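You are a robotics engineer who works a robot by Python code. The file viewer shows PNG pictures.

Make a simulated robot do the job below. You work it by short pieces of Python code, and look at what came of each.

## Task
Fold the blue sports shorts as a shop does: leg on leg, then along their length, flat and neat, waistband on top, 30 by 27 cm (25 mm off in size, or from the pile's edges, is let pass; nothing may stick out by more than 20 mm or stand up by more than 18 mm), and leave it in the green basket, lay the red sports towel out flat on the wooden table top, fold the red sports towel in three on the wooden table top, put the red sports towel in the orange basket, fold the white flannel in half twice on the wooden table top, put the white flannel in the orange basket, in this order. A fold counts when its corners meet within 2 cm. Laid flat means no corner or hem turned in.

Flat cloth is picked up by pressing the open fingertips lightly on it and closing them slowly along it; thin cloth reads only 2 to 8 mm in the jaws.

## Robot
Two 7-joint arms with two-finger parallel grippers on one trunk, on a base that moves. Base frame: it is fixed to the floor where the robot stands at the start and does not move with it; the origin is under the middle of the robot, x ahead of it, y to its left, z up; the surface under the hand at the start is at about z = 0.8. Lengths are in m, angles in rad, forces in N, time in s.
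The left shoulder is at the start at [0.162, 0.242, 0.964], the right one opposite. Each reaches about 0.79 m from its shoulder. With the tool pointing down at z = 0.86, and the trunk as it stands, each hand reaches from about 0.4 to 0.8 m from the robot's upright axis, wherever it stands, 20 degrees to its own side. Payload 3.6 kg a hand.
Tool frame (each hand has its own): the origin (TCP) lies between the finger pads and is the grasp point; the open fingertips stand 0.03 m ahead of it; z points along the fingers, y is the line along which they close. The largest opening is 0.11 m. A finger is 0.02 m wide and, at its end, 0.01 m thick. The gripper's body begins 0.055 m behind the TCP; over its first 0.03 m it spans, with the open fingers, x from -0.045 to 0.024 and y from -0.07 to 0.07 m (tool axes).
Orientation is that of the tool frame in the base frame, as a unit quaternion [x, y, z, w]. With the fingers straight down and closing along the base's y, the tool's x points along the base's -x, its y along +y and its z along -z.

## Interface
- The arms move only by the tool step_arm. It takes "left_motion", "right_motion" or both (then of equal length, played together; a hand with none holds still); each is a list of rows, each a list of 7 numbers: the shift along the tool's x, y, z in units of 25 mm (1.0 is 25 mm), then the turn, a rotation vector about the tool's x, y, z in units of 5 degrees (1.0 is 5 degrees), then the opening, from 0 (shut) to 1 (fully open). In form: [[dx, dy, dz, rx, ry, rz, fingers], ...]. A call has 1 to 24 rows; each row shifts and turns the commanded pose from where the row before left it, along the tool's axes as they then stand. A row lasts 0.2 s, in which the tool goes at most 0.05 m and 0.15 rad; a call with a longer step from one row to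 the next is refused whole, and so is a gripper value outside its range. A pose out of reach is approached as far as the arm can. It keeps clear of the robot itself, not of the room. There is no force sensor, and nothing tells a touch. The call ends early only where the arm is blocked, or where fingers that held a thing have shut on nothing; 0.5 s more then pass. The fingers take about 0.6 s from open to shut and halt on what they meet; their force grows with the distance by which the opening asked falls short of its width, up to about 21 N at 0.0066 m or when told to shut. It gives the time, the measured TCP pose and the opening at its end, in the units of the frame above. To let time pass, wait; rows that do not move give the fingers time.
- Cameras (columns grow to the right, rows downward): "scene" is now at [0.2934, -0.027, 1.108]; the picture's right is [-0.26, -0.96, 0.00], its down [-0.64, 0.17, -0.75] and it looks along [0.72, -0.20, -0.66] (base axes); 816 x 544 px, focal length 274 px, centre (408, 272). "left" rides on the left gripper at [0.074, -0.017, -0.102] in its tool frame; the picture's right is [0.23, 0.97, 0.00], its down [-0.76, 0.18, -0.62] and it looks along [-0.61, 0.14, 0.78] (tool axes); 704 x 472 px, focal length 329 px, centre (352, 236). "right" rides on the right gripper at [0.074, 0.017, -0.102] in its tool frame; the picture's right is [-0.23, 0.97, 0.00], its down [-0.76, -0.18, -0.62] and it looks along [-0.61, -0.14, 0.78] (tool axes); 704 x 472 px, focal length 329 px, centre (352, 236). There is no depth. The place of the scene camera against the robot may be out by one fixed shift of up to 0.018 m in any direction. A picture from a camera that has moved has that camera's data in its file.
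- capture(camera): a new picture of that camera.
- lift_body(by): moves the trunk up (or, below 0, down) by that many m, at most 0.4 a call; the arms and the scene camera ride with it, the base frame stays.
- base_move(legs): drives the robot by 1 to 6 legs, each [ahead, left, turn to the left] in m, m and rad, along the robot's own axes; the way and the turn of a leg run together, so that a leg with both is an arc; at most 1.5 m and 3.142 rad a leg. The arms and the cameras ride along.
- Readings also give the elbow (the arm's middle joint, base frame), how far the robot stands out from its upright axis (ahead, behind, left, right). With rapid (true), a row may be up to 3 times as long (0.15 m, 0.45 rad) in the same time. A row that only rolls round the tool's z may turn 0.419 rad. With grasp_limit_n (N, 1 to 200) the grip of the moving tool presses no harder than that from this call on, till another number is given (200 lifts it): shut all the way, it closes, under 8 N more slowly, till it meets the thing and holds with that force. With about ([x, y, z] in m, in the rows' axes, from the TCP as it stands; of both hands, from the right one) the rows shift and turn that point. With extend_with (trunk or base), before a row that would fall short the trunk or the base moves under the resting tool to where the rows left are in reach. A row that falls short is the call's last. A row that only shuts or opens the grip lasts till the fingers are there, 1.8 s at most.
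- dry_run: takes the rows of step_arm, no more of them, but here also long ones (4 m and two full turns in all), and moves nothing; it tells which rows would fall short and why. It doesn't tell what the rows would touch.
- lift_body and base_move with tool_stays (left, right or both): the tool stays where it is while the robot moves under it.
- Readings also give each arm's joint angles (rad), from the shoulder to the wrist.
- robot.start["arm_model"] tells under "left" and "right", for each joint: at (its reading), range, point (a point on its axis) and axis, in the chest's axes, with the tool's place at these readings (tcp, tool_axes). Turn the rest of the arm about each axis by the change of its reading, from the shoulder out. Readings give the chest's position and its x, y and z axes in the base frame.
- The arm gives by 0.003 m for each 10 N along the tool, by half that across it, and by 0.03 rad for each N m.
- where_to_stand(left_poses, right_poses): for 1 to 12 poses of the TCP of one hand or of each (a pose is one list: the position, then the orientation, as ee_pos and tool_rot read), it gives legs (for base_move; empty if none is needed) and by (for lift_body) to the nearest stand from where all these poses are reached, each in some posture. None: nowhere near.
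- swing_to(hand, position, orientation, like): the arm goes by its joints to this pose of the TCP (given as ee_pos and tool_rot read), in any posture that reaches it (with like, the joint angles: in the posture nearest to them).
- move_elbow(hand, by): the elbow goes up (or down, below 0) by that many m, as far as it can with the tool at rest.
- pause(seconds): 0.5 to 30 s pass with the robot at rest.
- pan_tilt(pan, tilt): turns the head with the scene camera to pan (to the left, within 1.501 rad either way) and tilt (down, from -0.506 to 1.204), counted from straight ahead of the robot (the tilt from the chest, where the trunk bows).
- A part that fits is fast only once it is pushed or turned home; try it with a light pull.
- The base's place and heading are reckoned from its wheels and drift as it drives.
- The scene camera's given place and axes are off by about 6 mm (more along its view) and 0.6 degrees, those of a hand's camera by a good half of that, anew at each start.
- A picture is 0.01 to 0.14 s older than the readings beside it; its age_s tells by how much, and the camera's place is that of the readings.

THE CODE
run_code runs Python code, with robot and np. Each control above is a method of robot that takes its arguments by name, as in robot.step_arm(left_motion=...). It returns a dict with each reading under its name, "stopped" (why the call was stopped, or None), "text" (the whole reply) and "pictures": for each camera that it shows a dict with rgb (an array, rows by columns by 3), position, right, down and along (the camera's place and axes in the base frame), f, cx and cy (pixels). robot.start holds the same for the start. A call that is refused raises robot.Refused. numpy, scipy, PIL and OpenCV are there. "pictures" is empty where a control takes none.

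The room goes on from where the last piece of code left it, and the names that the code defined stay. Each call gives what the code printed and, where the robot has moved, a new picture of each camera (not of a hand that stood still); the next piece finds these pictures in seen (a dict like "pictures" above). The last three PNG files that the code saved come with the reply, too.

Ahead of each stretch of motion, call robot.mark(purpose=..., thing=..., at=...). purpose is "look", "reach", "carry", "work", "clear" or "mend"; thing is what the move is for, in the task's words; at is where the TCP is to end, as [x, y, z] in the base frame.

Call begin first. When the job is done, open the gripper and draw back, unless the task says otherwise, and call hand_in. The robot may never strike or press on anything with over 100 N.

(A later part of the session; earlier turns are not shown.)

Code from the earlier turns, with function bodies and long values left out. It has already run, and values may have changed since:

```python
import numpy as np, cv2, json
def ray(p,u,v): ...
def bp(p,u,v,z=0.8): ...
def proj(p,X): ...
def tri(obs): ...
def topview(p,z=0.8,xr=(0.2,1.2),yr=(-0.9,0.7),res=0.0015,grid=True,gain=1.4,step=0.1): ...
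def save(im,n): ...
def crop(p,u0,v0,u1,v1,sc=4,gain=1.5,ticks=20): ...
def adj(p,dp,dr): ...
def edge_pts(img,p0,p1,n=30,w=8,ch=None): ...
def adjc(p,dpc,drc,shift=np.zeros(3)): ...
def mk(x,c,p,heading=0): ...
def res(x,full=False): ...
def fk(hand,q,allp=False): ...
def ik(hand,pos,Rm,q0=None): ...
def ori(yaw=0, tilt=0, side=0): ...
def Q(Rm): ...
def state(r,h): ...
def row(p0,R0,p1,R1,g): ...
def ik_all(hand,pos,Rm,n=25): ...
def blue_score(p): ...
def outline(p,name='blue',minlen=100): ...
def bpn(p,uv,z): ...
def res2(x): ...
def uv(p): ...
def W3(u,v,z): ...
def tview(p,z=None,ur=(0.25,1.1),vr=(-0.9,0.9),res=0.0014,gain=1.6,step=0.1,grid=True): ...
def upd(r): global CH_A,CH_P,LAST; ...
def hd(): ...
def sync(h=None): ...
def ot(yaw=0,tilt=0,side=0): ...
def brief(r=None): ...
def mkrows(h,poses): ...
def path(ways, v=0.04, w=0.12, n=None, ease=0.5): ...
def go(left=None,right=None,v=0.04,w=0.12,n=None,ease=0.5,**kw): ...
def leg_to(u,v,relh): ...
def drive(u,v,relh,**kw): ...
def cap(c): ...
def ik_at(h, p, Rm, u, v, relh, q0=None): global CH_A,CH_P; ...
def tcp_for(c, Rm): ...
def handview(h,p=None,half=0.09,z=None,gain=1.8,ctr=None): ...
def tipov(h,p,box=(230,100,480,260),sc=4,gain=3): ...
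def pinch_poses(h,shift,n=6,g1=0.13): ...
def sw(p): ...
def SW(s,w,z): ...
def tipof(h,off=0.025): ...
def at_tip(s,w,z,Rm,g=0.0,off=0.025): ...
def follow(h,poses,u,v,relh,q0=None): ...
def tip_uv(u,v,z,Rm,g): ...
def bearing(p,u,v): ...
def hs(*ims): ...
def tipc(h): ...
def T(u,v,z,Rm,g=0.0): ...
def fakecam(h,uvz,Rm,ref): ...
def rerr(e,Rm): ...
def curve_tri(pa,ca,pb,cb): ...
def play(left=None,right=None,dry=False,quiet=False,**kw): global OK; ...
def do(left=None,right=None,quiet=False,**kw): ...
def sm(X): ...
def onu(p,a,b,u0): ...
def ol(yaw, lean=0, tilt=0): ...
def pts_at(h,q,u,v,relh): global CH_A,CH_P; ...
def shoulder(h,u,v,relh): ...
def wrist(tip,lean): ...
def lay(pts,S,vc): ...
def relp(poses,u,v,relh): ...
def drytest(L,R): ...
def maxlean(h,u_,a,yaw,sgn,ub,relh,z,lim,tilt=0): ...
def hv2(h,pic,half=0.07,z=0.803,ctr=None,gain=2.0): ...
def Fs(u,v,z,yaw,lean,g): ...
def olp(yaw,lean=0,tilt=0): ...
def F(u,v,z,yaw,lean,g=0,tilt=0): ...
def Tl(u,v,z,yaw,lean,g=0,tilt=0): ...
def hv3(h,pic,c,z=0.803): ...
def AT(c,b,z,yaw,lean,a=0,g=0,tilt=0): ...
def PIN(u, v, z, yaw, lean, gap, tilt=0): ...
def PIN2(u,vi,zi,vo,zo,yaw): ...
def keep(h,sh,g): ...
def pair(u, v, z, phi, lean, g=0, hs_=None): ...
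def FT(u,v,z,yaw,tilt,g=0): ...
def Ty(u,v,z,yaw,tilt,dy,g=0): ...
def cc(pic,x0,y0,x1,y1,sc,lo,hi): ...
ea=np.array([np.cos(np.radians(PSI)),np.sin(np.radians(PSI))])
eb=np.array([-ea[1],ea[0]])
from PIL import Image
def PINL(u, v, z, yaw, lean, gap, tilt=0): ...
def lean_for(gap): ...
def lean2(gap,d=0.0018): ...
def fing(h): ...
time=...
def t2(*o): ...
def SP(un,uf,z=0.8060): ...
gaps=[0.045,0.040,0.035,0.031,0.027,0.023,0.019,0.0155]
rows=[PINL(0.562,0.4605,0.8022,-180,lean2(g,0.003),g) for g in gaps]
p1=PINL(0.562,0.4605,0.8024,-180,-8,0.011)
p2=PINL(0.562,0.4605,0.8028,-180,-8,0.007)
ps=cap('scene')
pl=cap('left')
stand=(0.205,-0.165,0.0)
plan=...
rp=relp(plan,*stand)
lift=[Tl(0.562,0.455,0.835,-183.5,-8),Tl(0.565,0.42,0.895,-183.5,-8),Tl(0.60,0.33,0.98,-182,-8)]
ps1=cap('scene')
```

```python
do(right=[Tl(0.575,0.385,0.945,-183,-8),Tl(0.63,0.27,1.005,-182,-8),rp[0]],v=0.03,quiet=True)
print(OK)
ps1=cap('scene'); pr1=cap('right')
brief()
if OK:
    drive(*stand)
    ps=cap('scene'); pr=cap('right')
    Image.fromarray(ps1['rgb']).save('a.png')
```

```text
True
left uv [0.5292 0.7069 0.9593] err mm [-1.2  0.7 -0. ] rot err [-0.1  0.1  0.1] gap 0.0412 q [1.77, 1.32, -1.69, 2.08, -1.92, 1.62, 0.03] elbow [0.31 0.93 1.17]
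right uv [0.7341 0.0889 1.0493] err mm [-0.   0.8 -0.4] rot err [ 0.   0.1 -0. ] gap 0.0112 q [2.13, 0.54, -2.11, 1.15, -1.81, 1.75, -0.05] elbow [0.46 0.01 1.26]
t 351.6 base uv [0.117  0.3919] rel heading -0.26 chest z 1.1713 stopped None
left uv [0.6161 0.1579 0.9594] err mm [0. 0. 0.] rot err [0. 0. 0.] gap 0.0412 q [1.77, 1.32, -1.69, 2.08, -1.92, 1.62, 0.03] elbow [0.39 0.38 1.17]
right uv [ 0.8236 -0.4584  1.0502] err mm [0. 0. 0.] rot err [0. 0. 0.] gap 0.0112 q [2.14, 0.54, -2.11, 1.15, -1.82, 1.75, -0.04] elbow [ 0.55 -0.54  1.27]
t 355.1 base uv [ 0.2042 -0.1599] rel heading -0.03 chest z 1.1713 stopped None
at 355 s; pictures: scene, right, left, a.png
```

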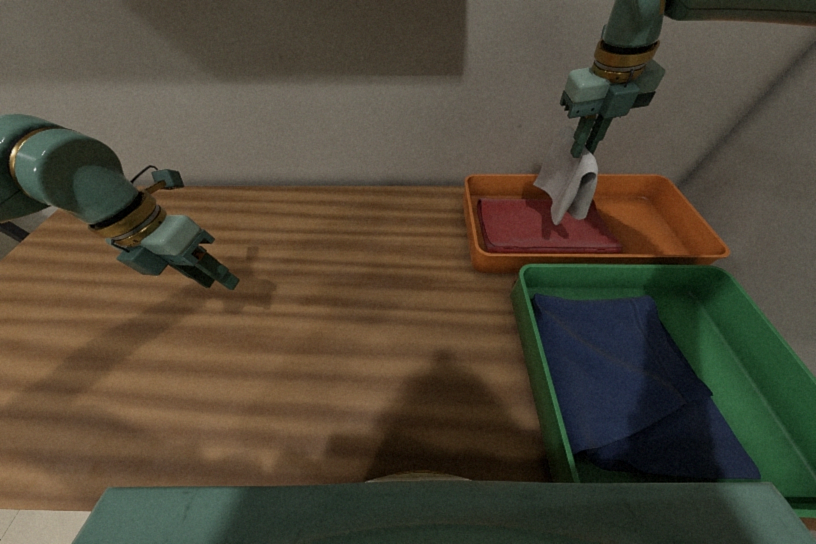

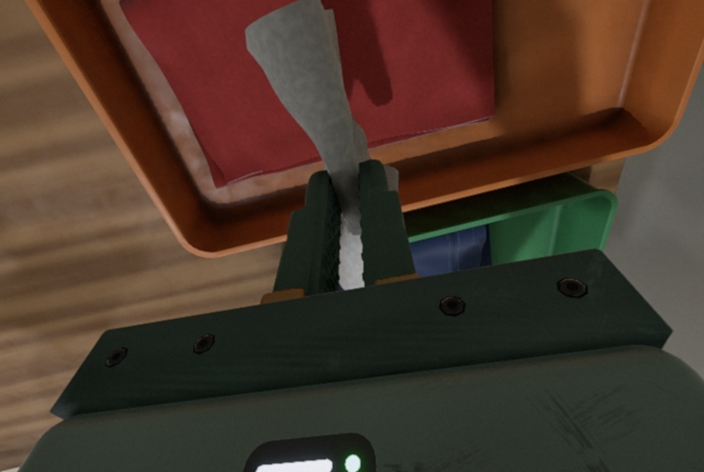

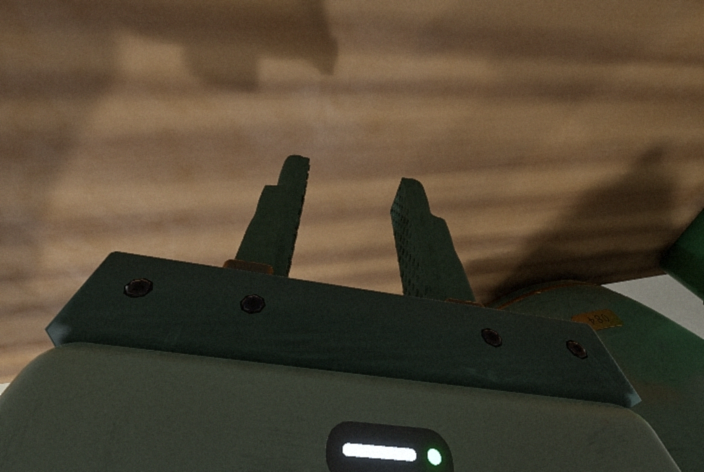

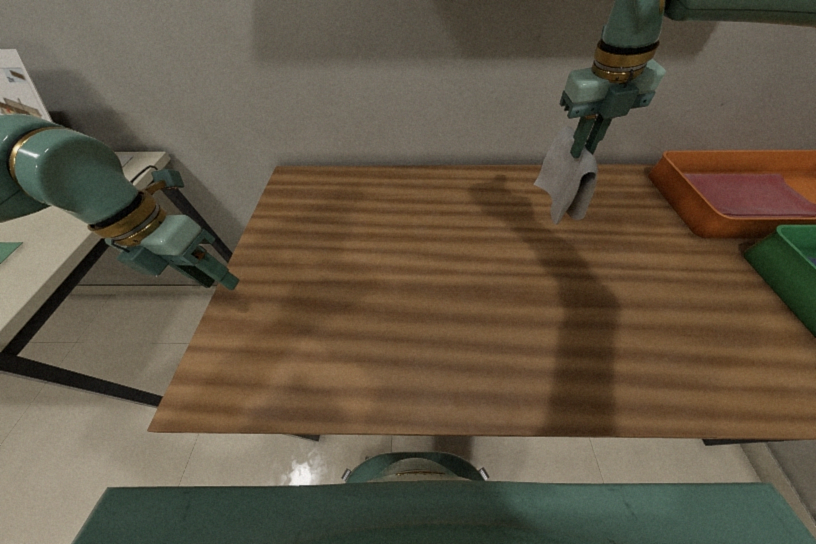

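```python
save(crop(ps,510,110,640,240,sc=7,gain=1.8),'a.png')
save(hs(tview(ps,0.818,(0.70,1.0),(-0.8,-0.27),res=0.0008,step=0.05,gain=1.6),tview(pr,0.818,(0.70,1.0),(-0.8,-0.27),res=0.0008,step=0.05,gain=1.6)),'b.png')
save(tview(ps,0.825,(0.30,0.72),(-0.78,-0.30),res=0.0006,step=0.05,gain=2.2),'c.png')
```

```text
at 355 s; pictures: a.png, b.png, c.png
```

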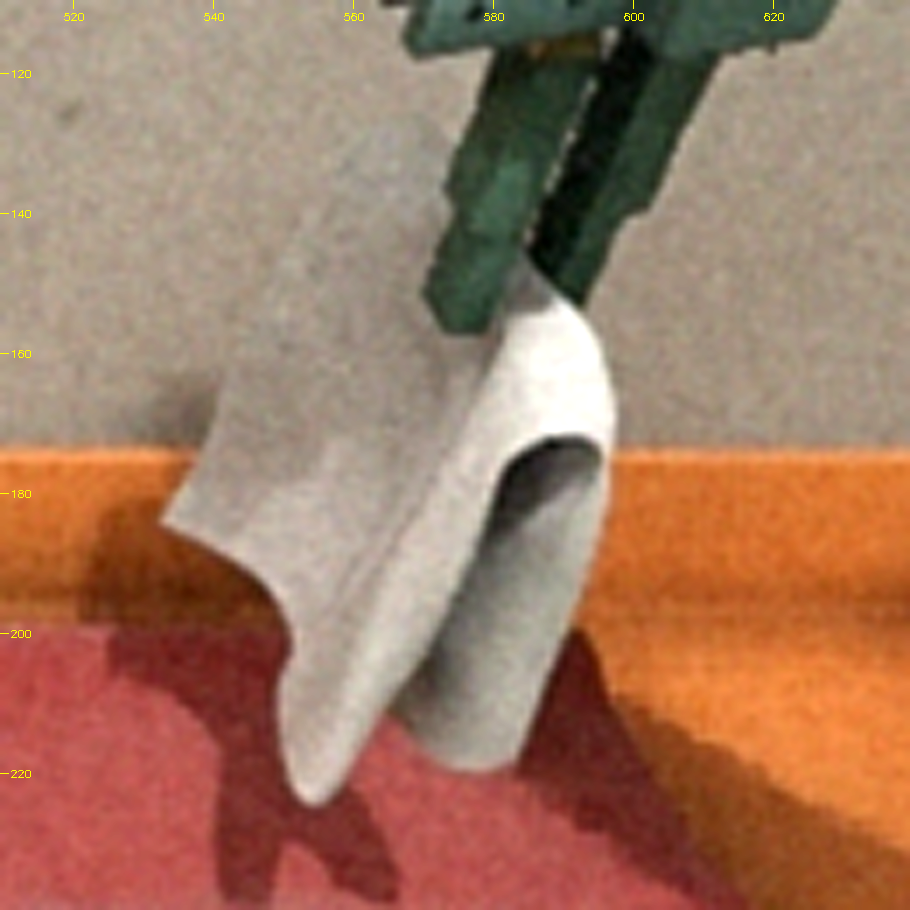

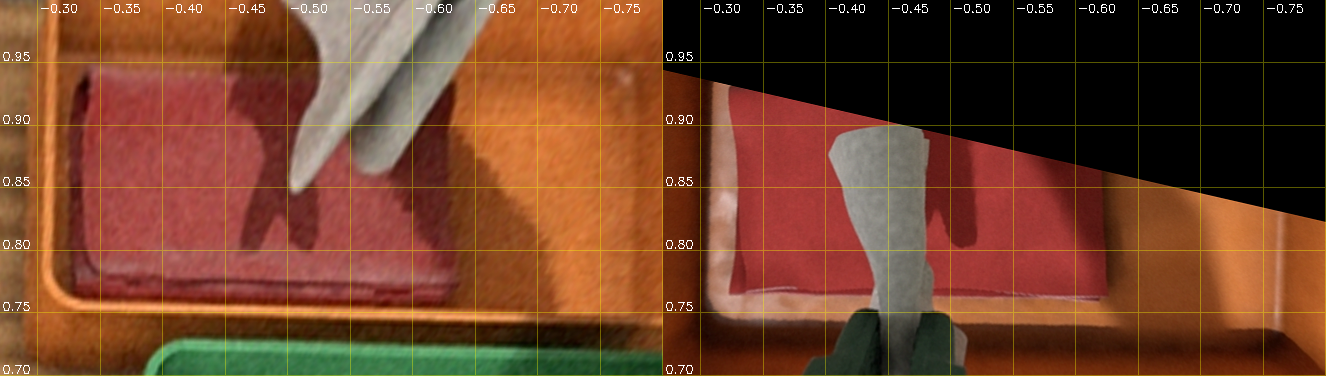

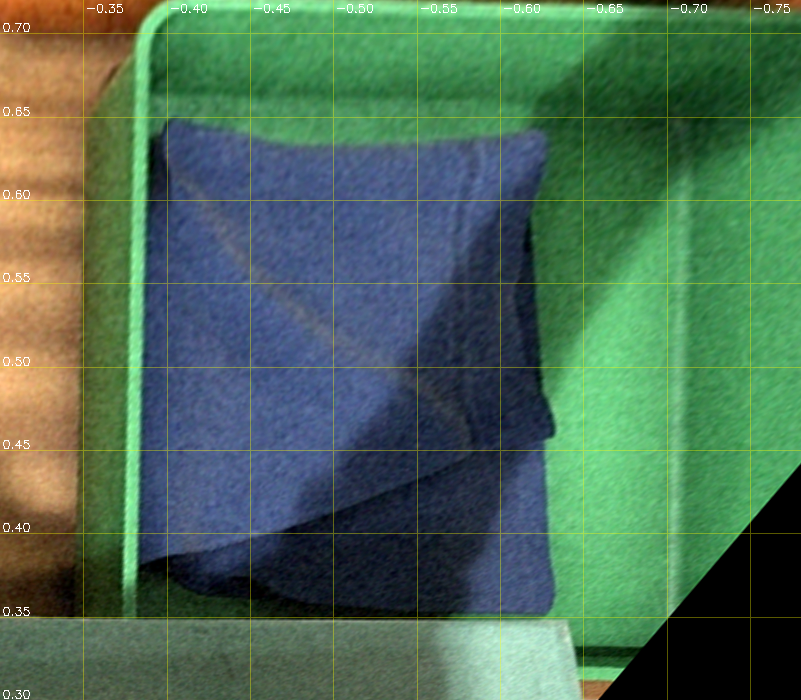

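```python
def ray_v(p,px,v):
    a=uv(bp(p,*px,0.8)); b=uv(bp(p,*px,1.0))
    t=(v-a[1])/(b[1]-a[1]); return np.round(a+t*(b-a),3)
for px in [(554,224),(533,184),(578,219),(595,175)]:
    print(px,[ray_v(ps,px,v) for v in (-0.44,-0.46,-0.48,-0.50)])
print(tipc('right'))
TI=2
lay=[Tl(0.838,-0.535,0.985,-180,-12,0,TI),Tl(0.845,-0.570,0.948,-180,-16,0,TI),Tl(0.845,-0.545,0.925,-180,-20,0,TI),Tl(0.845,-0.510,0.905,-180,-22,0,TI),Tl(0.845,-0.478,0.880,-180,-22,0,TI),Tl(0.845,-0.452,0.850,-180,-21,0,TI),Tl(0.845,-0.440,0.832,-180,-20,0,TI)]
go(right=lay+[Tl(0.845,-0.425,0.85,-180,-20,0.4,TI),Tl(0.82,-0.42,0.96,-180,-10,0.4,TI)],dry=True); print(OK)
```

```text
(554, 224) [array([ 0.761, -0.44 ,  0.907]), array([ 0.788, -0.46 ,  0.879]), array([ 0.816, -0.48 ,  0.852]), array([ 0.843, -0.5  ,  0.825])]
(533, 184) [array([ 0.902, -0.44 ,  0.896]), array([ 0.939, -0.46 ,  0.868]), array([ 0.976, -0.48 ,  0.84 ]), array([ 1.013, -0.5  ,  0.812])]
(578, 219) [array([ 0.712, -0.44 ,  0.967]), array([ 0.736, -0.46 ,  0.944]), array([ 0.76 , -0.48 ,  0.921]), array([ 0.783, -0.5  ,  0.898])]
(595, 175) [array([ 0.735, -0.44 ,  1.038]), array([ 0.761, -0.46 ,  1.019]), array([ 0.786, -0.48 ,  1.001]), array([ 0.811, -0.5  ,  0.983])]
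[ 0.825152   -0.462611    1.02053876]
True
at 357 s; pictures: scene
```

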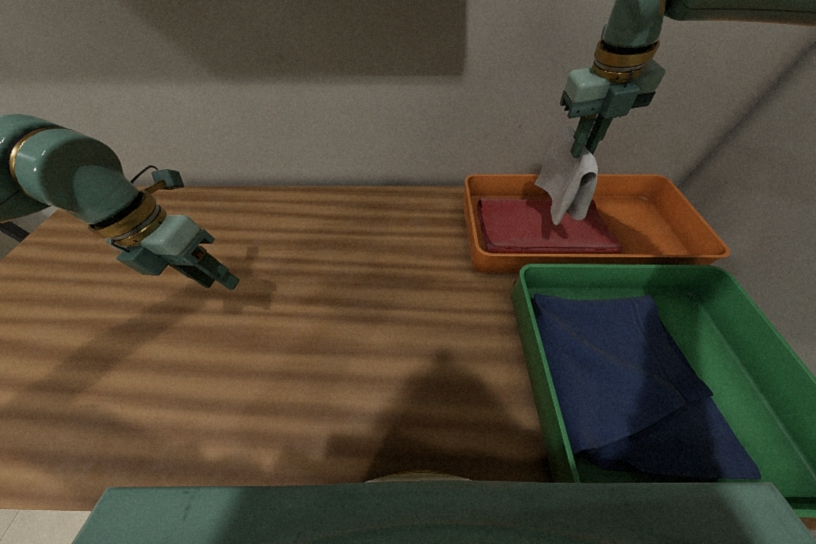

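```python
lay=[Tl(0.838,-0.540,0.985,-180,-16,0,TI),Tl(0.845,-0.576,0.950,-180,-25,0,TI),Tl(0.845,-0.548,0.931,-180,-26,0,TI),Tl(0.845,-0.510,0.911,-180,-26,0,TI),Tl(0.845,-0.478,0.885,-180,-24,0,TI),Tl(0.845,-0.452,0.853,-180,-22,0,TI),Tl(0.845,-0.440,0.832,-180,-20,0,TI)]
robot.mark(purpose="carry",thing="white flannel",at=[float(x) for x in lay[-1][0]])
do(right=lay[:4],v=0.018,w=0.08)
ps=cap('scene'); pr=cap('right')
save(crop(ps,500,150,660,270,sc=6,gain=1.8),'a.png')
```

```text
left uv [0.6162 0.1575 0.9595] err mm [ 0.1 -0.4  0.1] rot err [-0.  -0.  -0.1] gap 0.0412 q [1.77, 1.32, -1.69, 2.08, -1.92, 1.62, 0.03] elbow [0.39 0.38 1.17]
right uv [ 0.8434 -0.4965  0.9376] err mm [-0.5  0.3 -0.3] rot err [ 0.1  0.  -0.1] gap 0.011 q [1.89, 0.41, -2.19, 0.98, -2.05, 1.67, 0.04] elbow [ 0.58 -0.5   1.2 ]
t 360.2 base uv [ 0.2041 -0.1597] rel heading -0.03 chest z 1.1715 stopped None
at 360 s; pictures: scene, right, a.png
```

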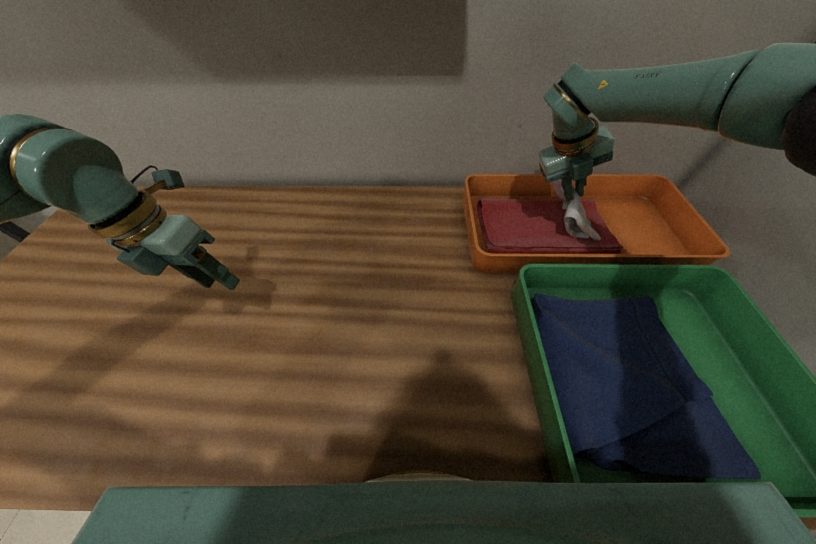

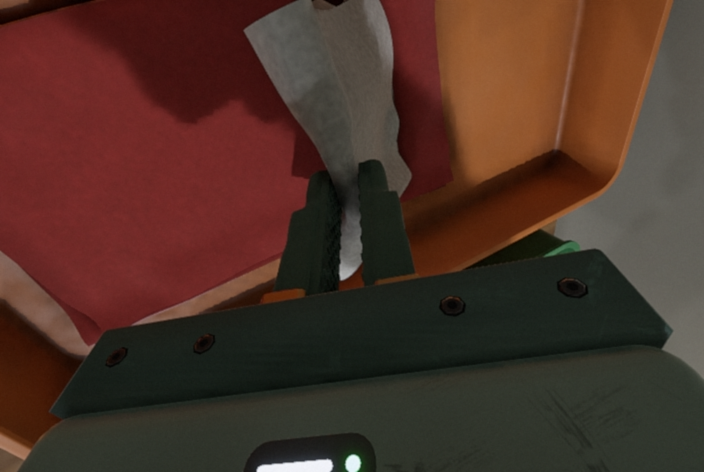

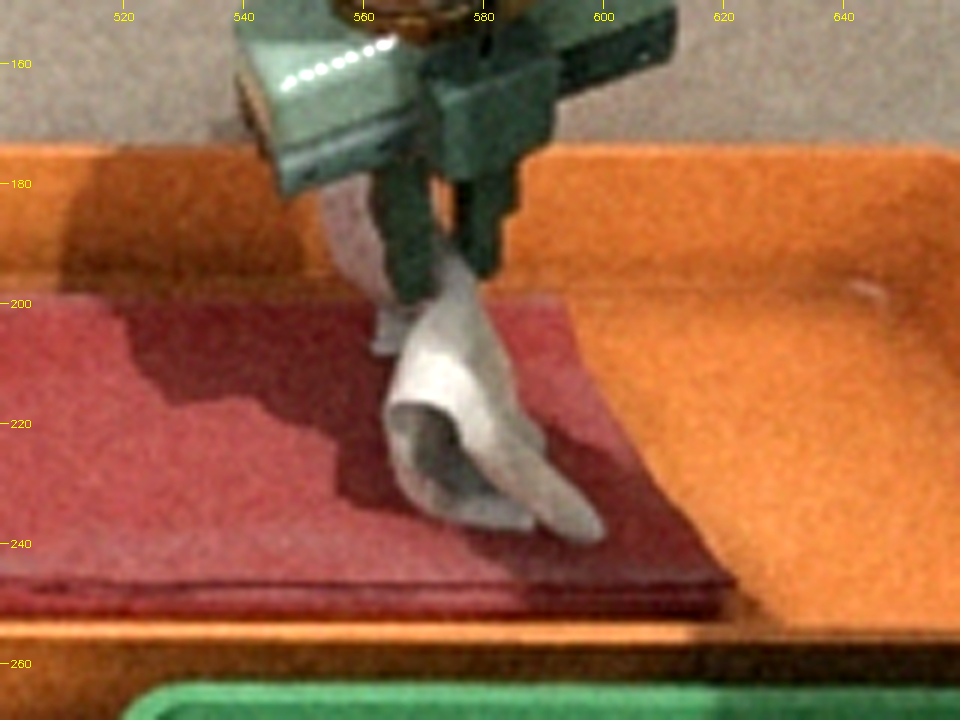

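```python
ims=[cap('scene')['rgb'].astype(float) for _ in range(6)]
pm=dict(ps); pm['rgb']=np.mean(ims,0).astype(np.uint8)
save(crop(pm,545,170,605,245,sc=12,gain=2.0,ticks=10),'a.png')
for px in [(562,208),(566,208.5),(588,237),(599,238),(590,222)]: print(px,uv(bp(ps,*px,0.82)))
pl=cap('left'); Image.fromarray(pl['rgb']).save('l.png')
```

```text
(562, 208) [ 0.90357437 -0.54113789  0.82      ]
(566, 208.5) [ 0.90149566 -0.55059677  0.82      ]
(588, 237) [ 0.80341729 -0.56863732  0.82      ]
(599, 238) [ 0.79981239 -0.59276906  0.82      ]
(590, 222) [ 0.85227622 -0.59228757  0.82      ]
at 360 s; pictures: a.png, l.png
```

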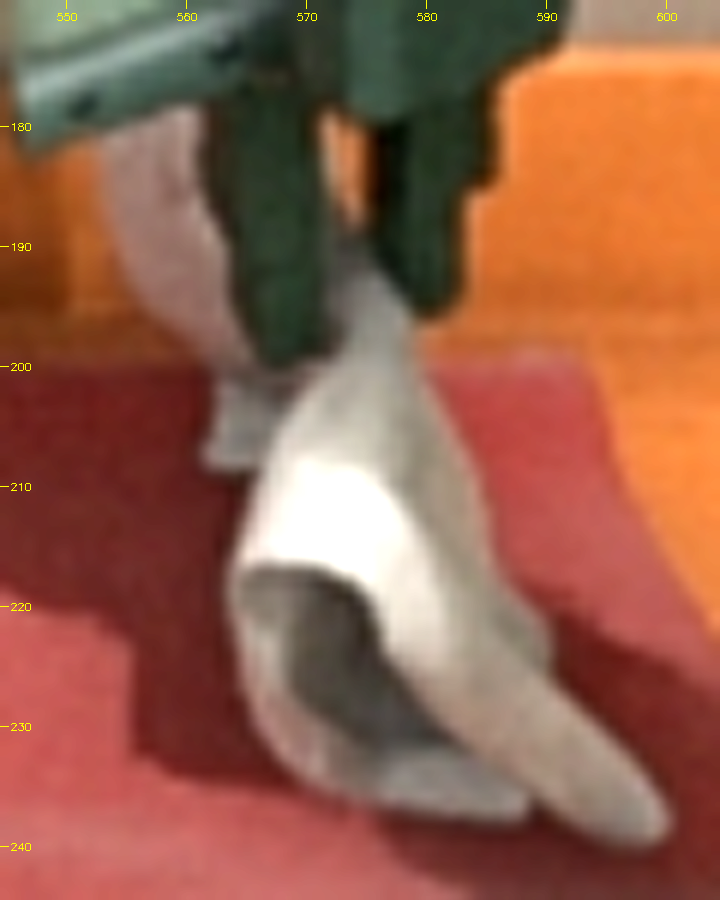

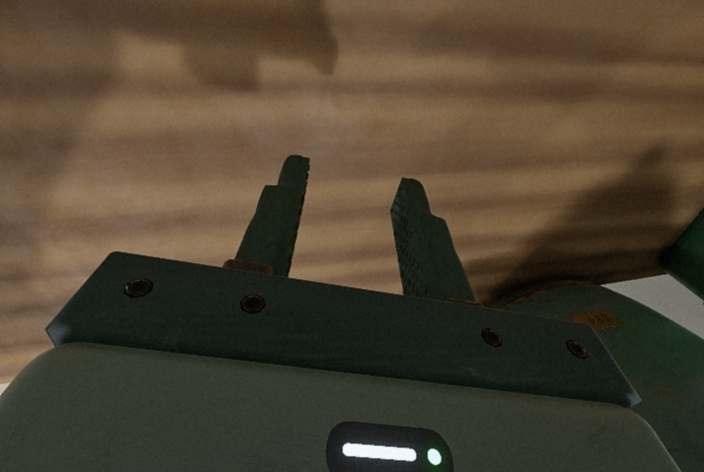

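```python
do(right=[Tl(0.845,-0.490,0.913,-180,-26,0,TI),Tl(0.845,-0.468,0.910,-180,-25,0,TI)],v=0.012)
ps=cap('scene'); pr=cap('right')
ims=[cap('scene')['rgb'].astype(float) for _ in range(5)]
pm=dict(ps); pm['rgb']=np.mean(ims,0).astype(np.uint8)
save(crop(pm,525,170,605,245,sc=11,gain=2.0,ticks=10),'a.png')
```

```text
left uv [0.6163 0.1577 0.9594] err mm [ 0.2 -0.2  0. ] rot err [-0.  -0.  -0.1] gap 0.0412 q [1.77, 1.32, -1.69, 2.08, -1.92, 1.62, 0.03] elbow [0.39 0.38 1.17]
right uv [ 0.8445 -0.4554  0.9373] err mm [ 0.6 -0.1  0.1] rot err [ 0.2  0.1 -0.1] gap 0.011 q [1.88, 0.34, -2.17, 0.97, -2.04, 1.7, 0.08] elbow [ 0.58 -0.48  1.2 ]
t 361.5 base uv [ 0.2041 -0.1597] rel heading -0.03 chest z 1.1715 stopped None
at 362 s; pictures: scene, right, a.png
```

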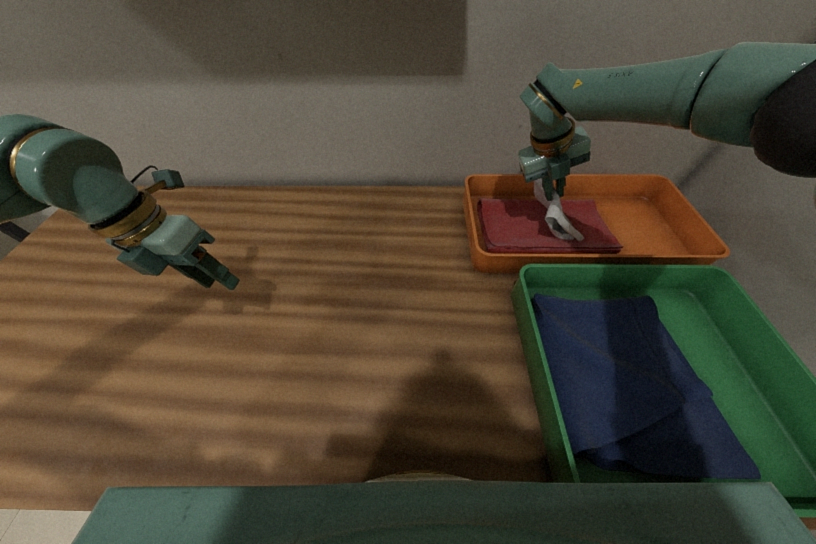

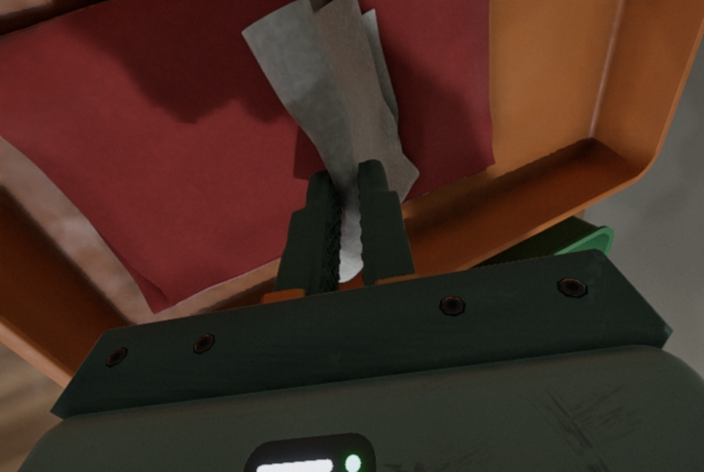

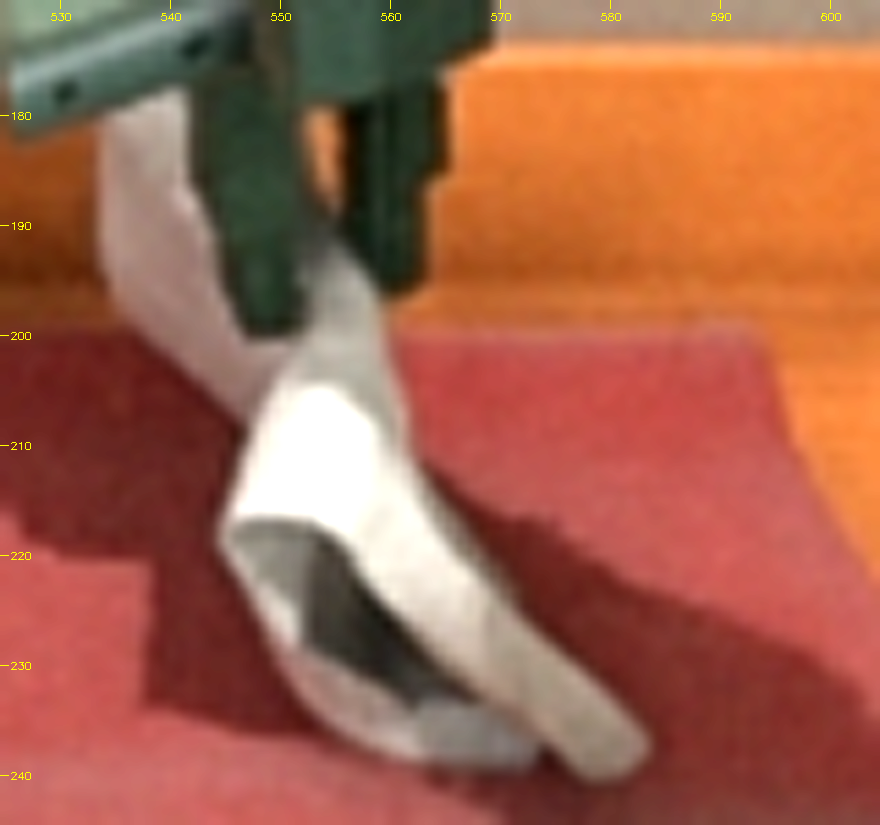

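```python
end=Tl(0.845,-0.424,0.831,-180,-17,0,TI)
robot.mark(purpose="carry",thing="white flannel",at=[float(x) for x in end[0]])
do(right=[Tl(0.845,-0.448,0.885,-180,-22,0,TI),Tl(0.845,-0.432,0.855,-180,-19,0,TI),end],v=0.014)
ps=cap('scene'); pr=cap('right')
ims=[cap('scene')['rgb'].astype(float) for _ in range(5)]
pm=dict(ps); pm['rgb']=np.mean(ims,0).astype(np.uint8)
save(crop(pm,490,175,605,260,sc=9,gain=2.0,ticks=10),'a.png')
```

```text
left uv [0.6162 0.1575 0.9595] err mm [ 0.1 -0.4  0.1] rot err [-0.  -0.  -0.1] gap 0.0412 q [1.77, 1.32, -1.69, 2.08, -1.92, 1.62, 0.03] elbow [0.39 0.38 1.17]
right uv [ 0.8439 -0.4151  0.8595] err mm [-0.1  0.1 -0.2] rot err [-0.1  0.2  0.1] gap 0.011 q [1.7, 0.29, -2.07, 0.87, -1.99, 1.55, 0.14] elbow [ 0.59 -0.47  1.14]
t 363.8 base uv [ 0.2041 -0.1597] rel heading -0.03 chest z 1.1715 stopped None
at 364 s; pictures: scene, right, a.png
```

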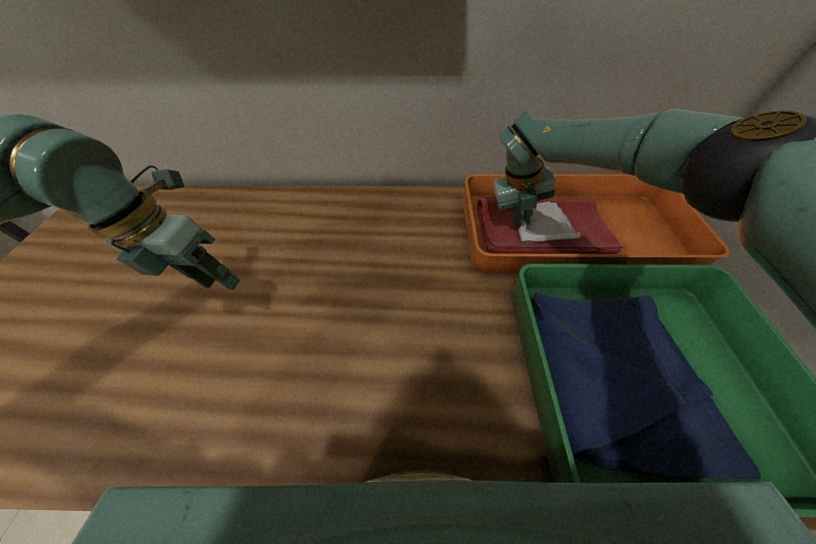

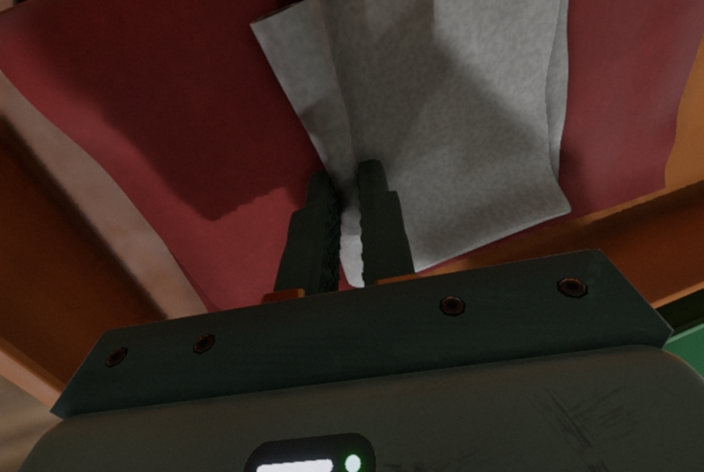

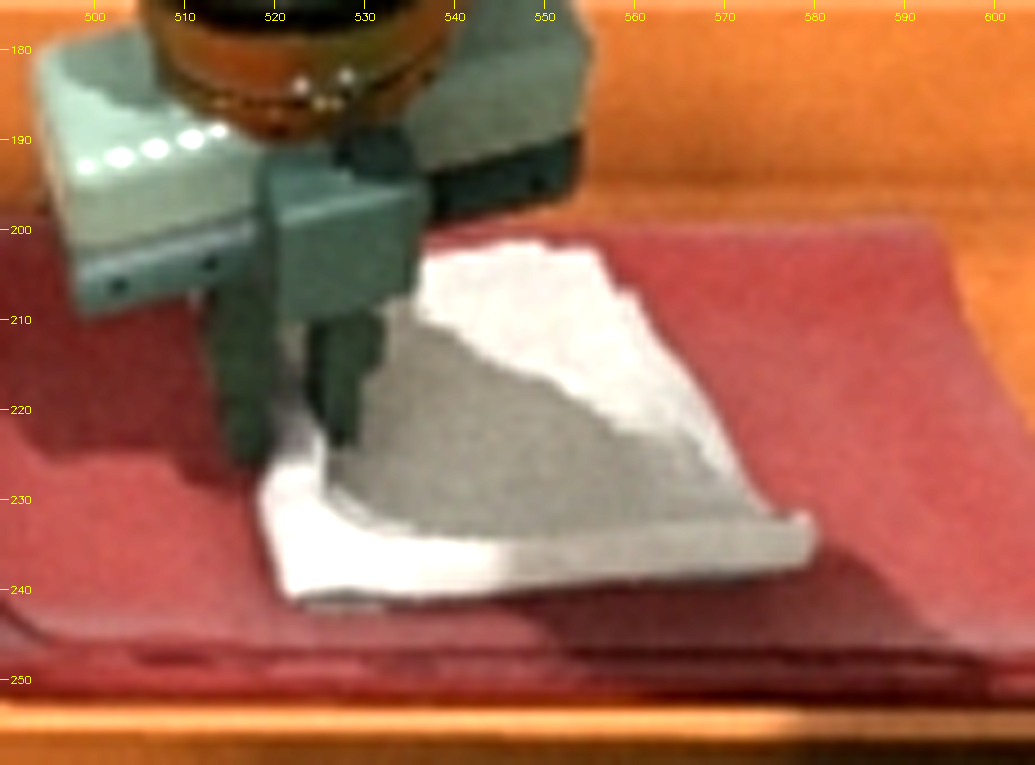

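```python
vi=-0.424-0.0055*np.cos(np.radians(17))
rel=[PINL(0.845,vi,0.8326,-180,-14,0.019,TI),PINL(0.845,vi,0.8330,-180,-10,0.029,TI),PINL(0.845,vi,0.834,-180,-7,0.039,TI),PINL(0.845,vi,0.837,-180,-5,0.049,TI)]
up=Tl(0.85,-0.44,0.915,-180,-8,0.47,15)
go(right=rel+[PINL(0.845,vi-0.004,0.865,-180,-5,0.05,5),up],dry=True); print(OK)
if OK:
    robot.mark(purpose="clear",thing="white flannel",at=[float(x) for x in up[0]])
    play(right=rel+[PINL(0.845,vi-0.001,0.846,-180,-5,0.05,TI),PINL(0.845,vi-0.004,0.862,-180,-5,0.05,4),Tl(0.847,-0.417,0.88,-180,-6,0.46,8),Tl(0.849,-0.43,0.90,-180,-7,0.47,12),up])
    time.sleep(2.0)
    ps=cap('scene'); pr=cap('right')
    ims=[cap('scene')['rgb'].astype(float) for _ in range(5)]
    pm=dict(ps); pm['rgb']=np.mean(ims,0).astype(np.uint8)
    save(crop(pm,490,175,605,260,sc=9,gain=1.6,ticks=10),'a.png')
    save(tview(pr,0.826,(0.75,0.97),(-0.60,-0.35),res=0.0003,step=0.05,gain=2.0),'b.png')
```

```text
True
left uv [0.6162 0.1576 0.9594] err mm [ 0.1 -0.3  0. ] rot err [0. 0. 0.] gap 0.0412 q [1.77, 1.32, -1.69, 2.08, -1.92, 1.62, 0.03] elbow [0.39 0.38 1.17]
right uv [ 0.8426 -0.4362  0.9436] err mm [ 0.3 -0.2 -0.1] rot err [ 0.2  0.1 -0.1] gap 0.052 q [1.88, 0.61, -1.96, 1.31, -2.06, 1.41, 0.32] elbow [ 0.55 -0.56  1.2 ]
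t 366.1 base uv [ 0.2041 -0.1597] rel heading -0.03 chest z 1.1715 stopped None
at 366 s; pictures: scene, right, a.png, b.png
```

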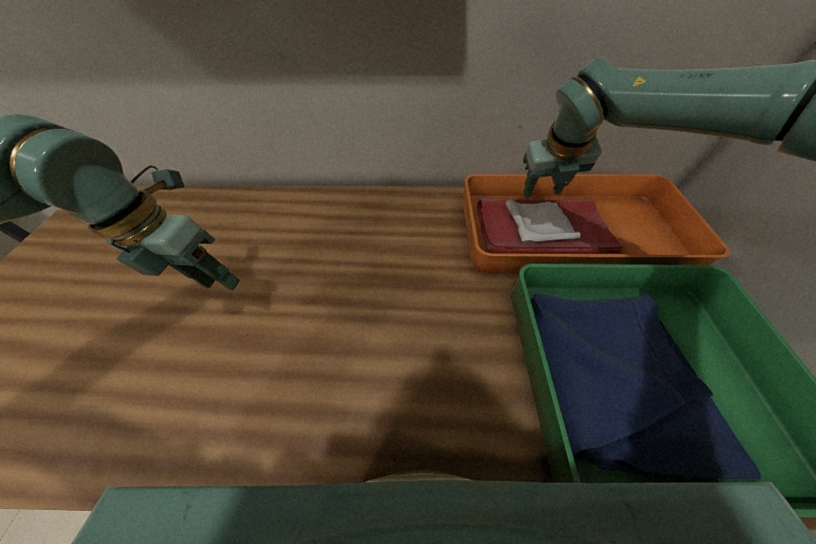

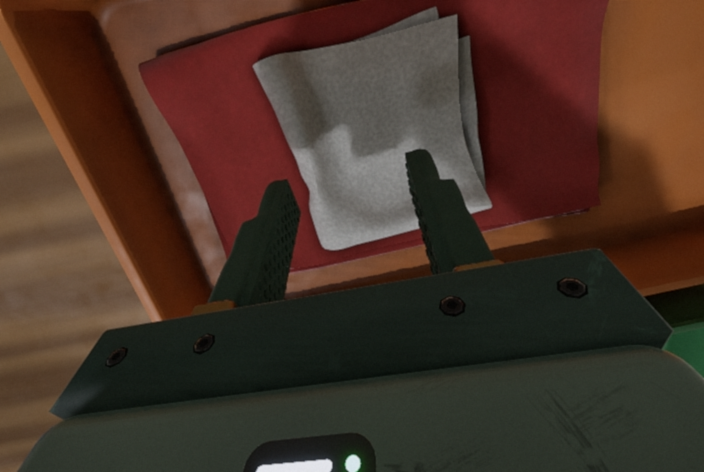

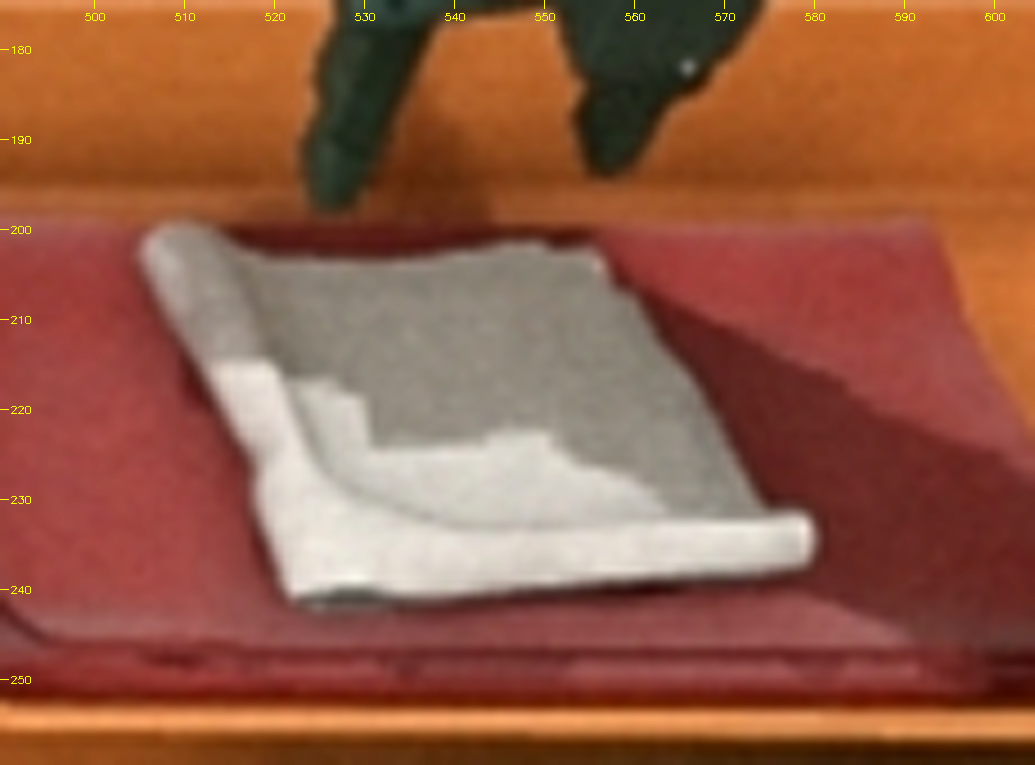

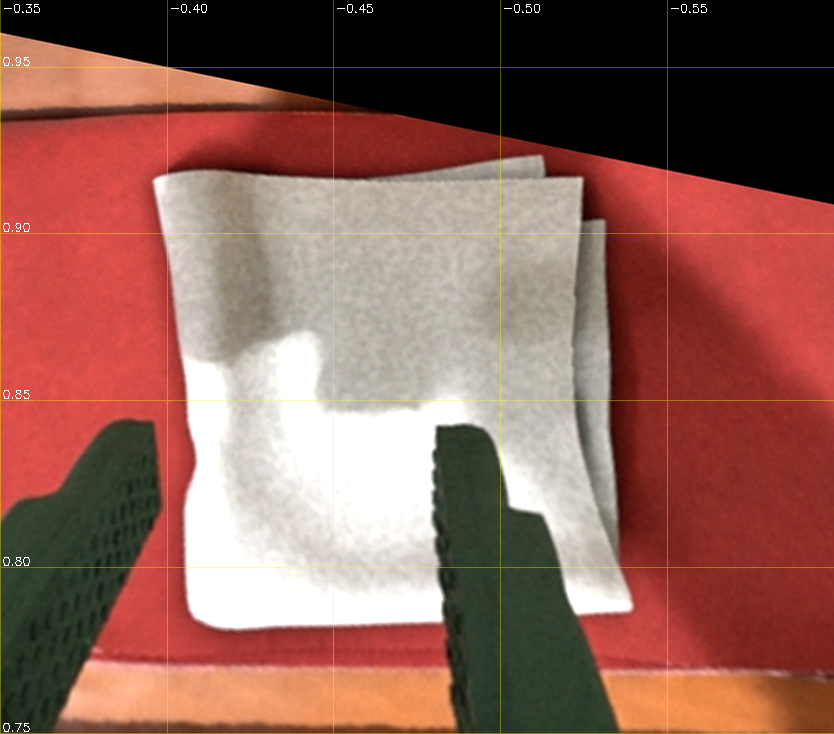

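```python
ims=[cap('right')['rgb'].astype(float) for _ in range(5)]
prm=dict(pr); prm['rgb']=np.mean(ims,0).astype(np.uint8)
save(crop(prm,235,0,510,265,sc=4,gain=2.0),'a.png')
print('top',t2((pr,457.5,14.5),(ps,556,202.3)))
print('3rd',t2((pr,469.5,36),(ps,560,206.7)))
print('bottom',t2((pr,436,7.5),(ps,549.5,201.5)))
print('nose far',t2((pr,252,66),(ps,505.3,201.7)))
print('nose near',t2((pr,325,249),(ps,521.5,241)))
print('dent',t2((pr,308,190),(ps,517.5,226)))
print('top tube end',t2((pr,492,208),(ps,580,235)))
print('towel near right',t2((pr,597,208),(ps,622.5,247)),'towel far left',t2((pr,138,64),(ps,481,199.5)))
```

```text
top (array([ 0.9162, -0.5252,  0.828 ]), [array([1.7, 0.2]), array([-0.5,  0. ])])
3rd (array([ 0.9037, -0.533 ,  0.8242]), [array([1.6, 0.2]), array([-0.4,  0. ])])
bottom (array([ 0.9231, -0.5129,  0.825 ]), [array([0.4, 0.1]), array([-0.1,  0. ])])
nose far (array([ 0.9158, -0.3963,  0.8325]), [array([-0.9, -0.4]), array([0.2, 0.1])])
nose near (array([ 0.7863, -0.4077,  0.8281]), [array([-1.3, -0.3]), array([0.5, 0.1])])
dent (array([ 0.8335, -0.4084,  0.8289]), [array([-0.,  0.]), array([-0.,  0.])])
top tube end (array([ 0.792 , -0.5346,  0.8394]), [array([1.8, 0.3]), array([-0.6,  0.1])])
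towel near right (array([ 0.7654, -0.6246,  0.8261]), [array([4. , 0.5]), array([-1.4,  0.4])]) towel far left (array([ 0.9289, -0.3347,  0.8322]), [array([4.6, 2.1]), array([-0.6, -0.6])])
at 366 s; pictures: a.png
```

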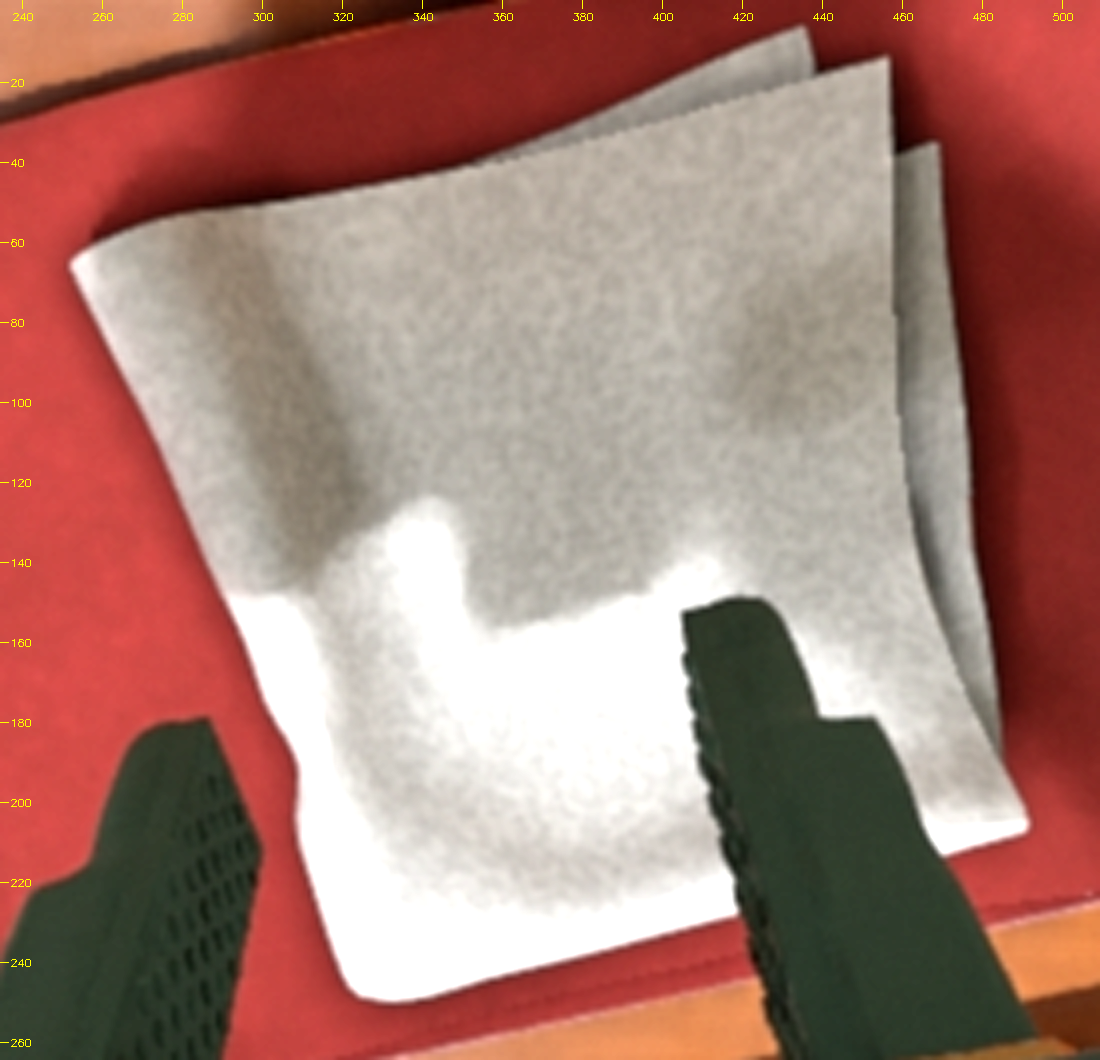

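```python
tg=Tl(0.895,-0.419,0.8325,-180,0,0,13)
go(right=[Tl(0.885,-0.422,0.87,-180,-2,0,13),tg,Tl(0.899,-0.402,0.8325,-180,0,0,13)],dry=True); print(OK)
if OK:
    robot.mark(purpose="mend",thing="white flannel",at=[float(x) for x in tg[0]])
    do(right=[Tl(0.885,-0.422,0.872,-180,-2,0,13),Tl(0.895,-0.419,0.848,-180,0,0,13),tg],v=0.015)
    ps=cap('scene'); pr=cap('right')
    save(tview(pr,0.826,(0.78,0.97),(-0.58,-0.35),res=0.0003,step=0.05,gain=2.2),'b.png')
```

```text
True
left uv [0.6164 0.1577 0.9594] err mm [ 0.3 -0.2  0. ] rot err [-0.  -0.  -0.1] gap 0.0412 q [1.77, 1.32, -1.69, 2.08, -1.92, 1.62, 0.03] elbow [0.39 0.38 1.17]
right uv [ 0.8887 -0.419   0.8614] err mm [ 0.4 -0.  -0.3] rot err [ 0.1 -0.1  0.1] gap 0.0 q [1.62, 0.4, -1.84, 0.81, -1.87, 1.25, 0.09] elbow [ 0.58 -0.5   1.13]
t 368.0 base uv [ 0.2041 -0.1597] rel heading -0.03 chest z 1.1715 stopped None
at 368 s; pictures: scene, right, b.png
```

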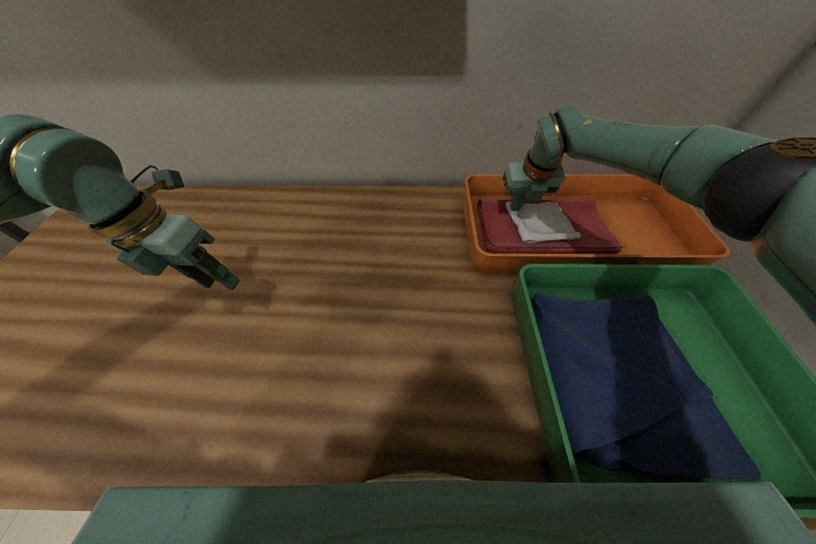

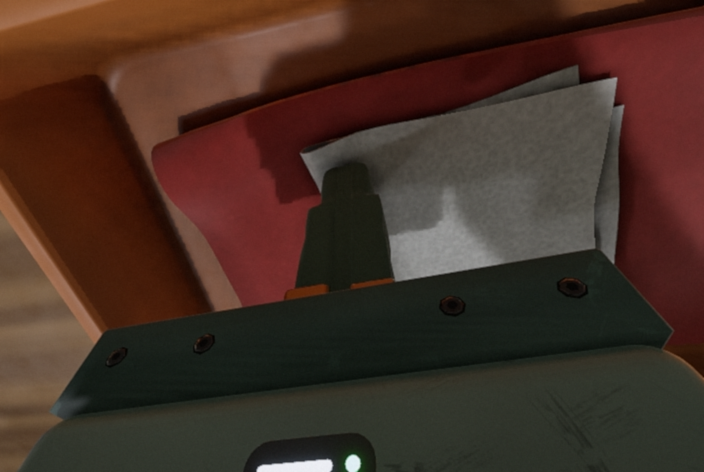

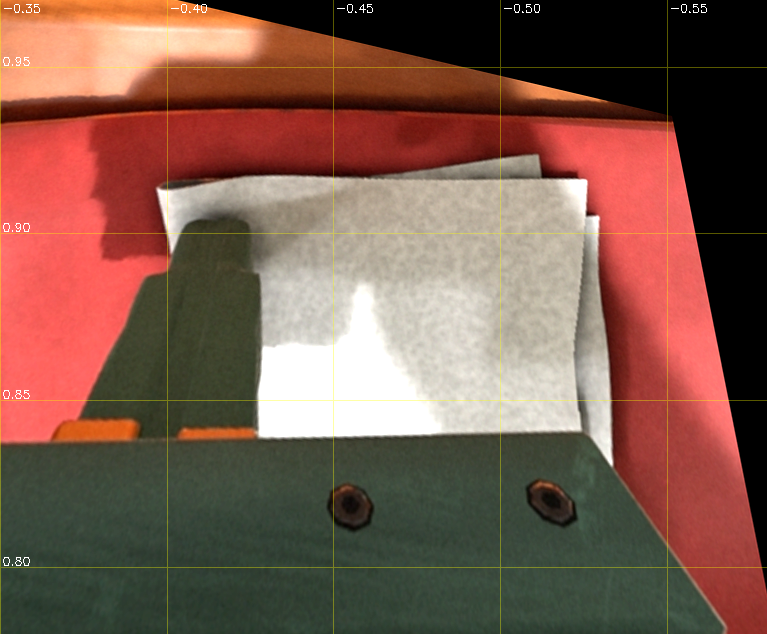

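```python
print('top',t2((prm,457.5,14.5),(pr,616,78)),'3rd',t2((prm,469.5,36),(pr,624,104.5)),'bottom',t2((prm,436,7.5),(pr,578,65)))
prA=pr
robot.mark(purpose="mend",thing="white flannel",at=[float(x) for x in Tl(0.899,-0.404,0.8315,-180,0,0,13)[0]])
play(right=[Tl(0.8957,-0.4165,0.8318,-180,0,0,13),Tl(0.8964,-0.4138,0.8315,-180,0,0,13),Tl(0.897,-0.411,0.8315,-180,0,0,13)])
ps=cap('scene'); pr=cap('right')
save(tview(pr,0.826,(0.82,0.96),(-0.58,-0.35),res=0.0003,step=0.05,gain=2.2),'b.png')
```

```text
top (array([ 0.9164, -0.5239,  0.8286]), [array([-0.1,  0.1]), array([ 0. , -0.1])]) 3rd (array([ 0.9042, -0.5337,  0.8197]), [array([-0.3,  0.3]), array([ 0.5, -0.4])]) bottom (array([ 0.9235, -0.5134,  0.8225]), [array([-0.2,  0.2]), array([ 0.3, -0.3])])
left uv [0.6162 0.1576 0.9595] err mm [ 0.1 -0.3  0.1] rot err [-0.  -0.  -0.1] gap 0.0412 q [1.77, 1.32, -1.69, 2.08, -1.92, 1.62, 0.03] elbow [0.39 0.38 1.17]
right uv [ 0.8907 -0.4109  0.8603] err mm [ 0.4  0.1 -0.4] rot err [-0.  -0.2  0.1] gap 0.0 q [1.61, 0.38, -1.83, 0.78, -1.87, 1.25, 0.09] elbow [ 0.58 -0.49  1.13]
t 369.0 base uv [ 0.2041 -0.1597] rel heading -0.03 chest z 1.1715 stopped None
at 369 s; pictures: scene, right, b.png
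```

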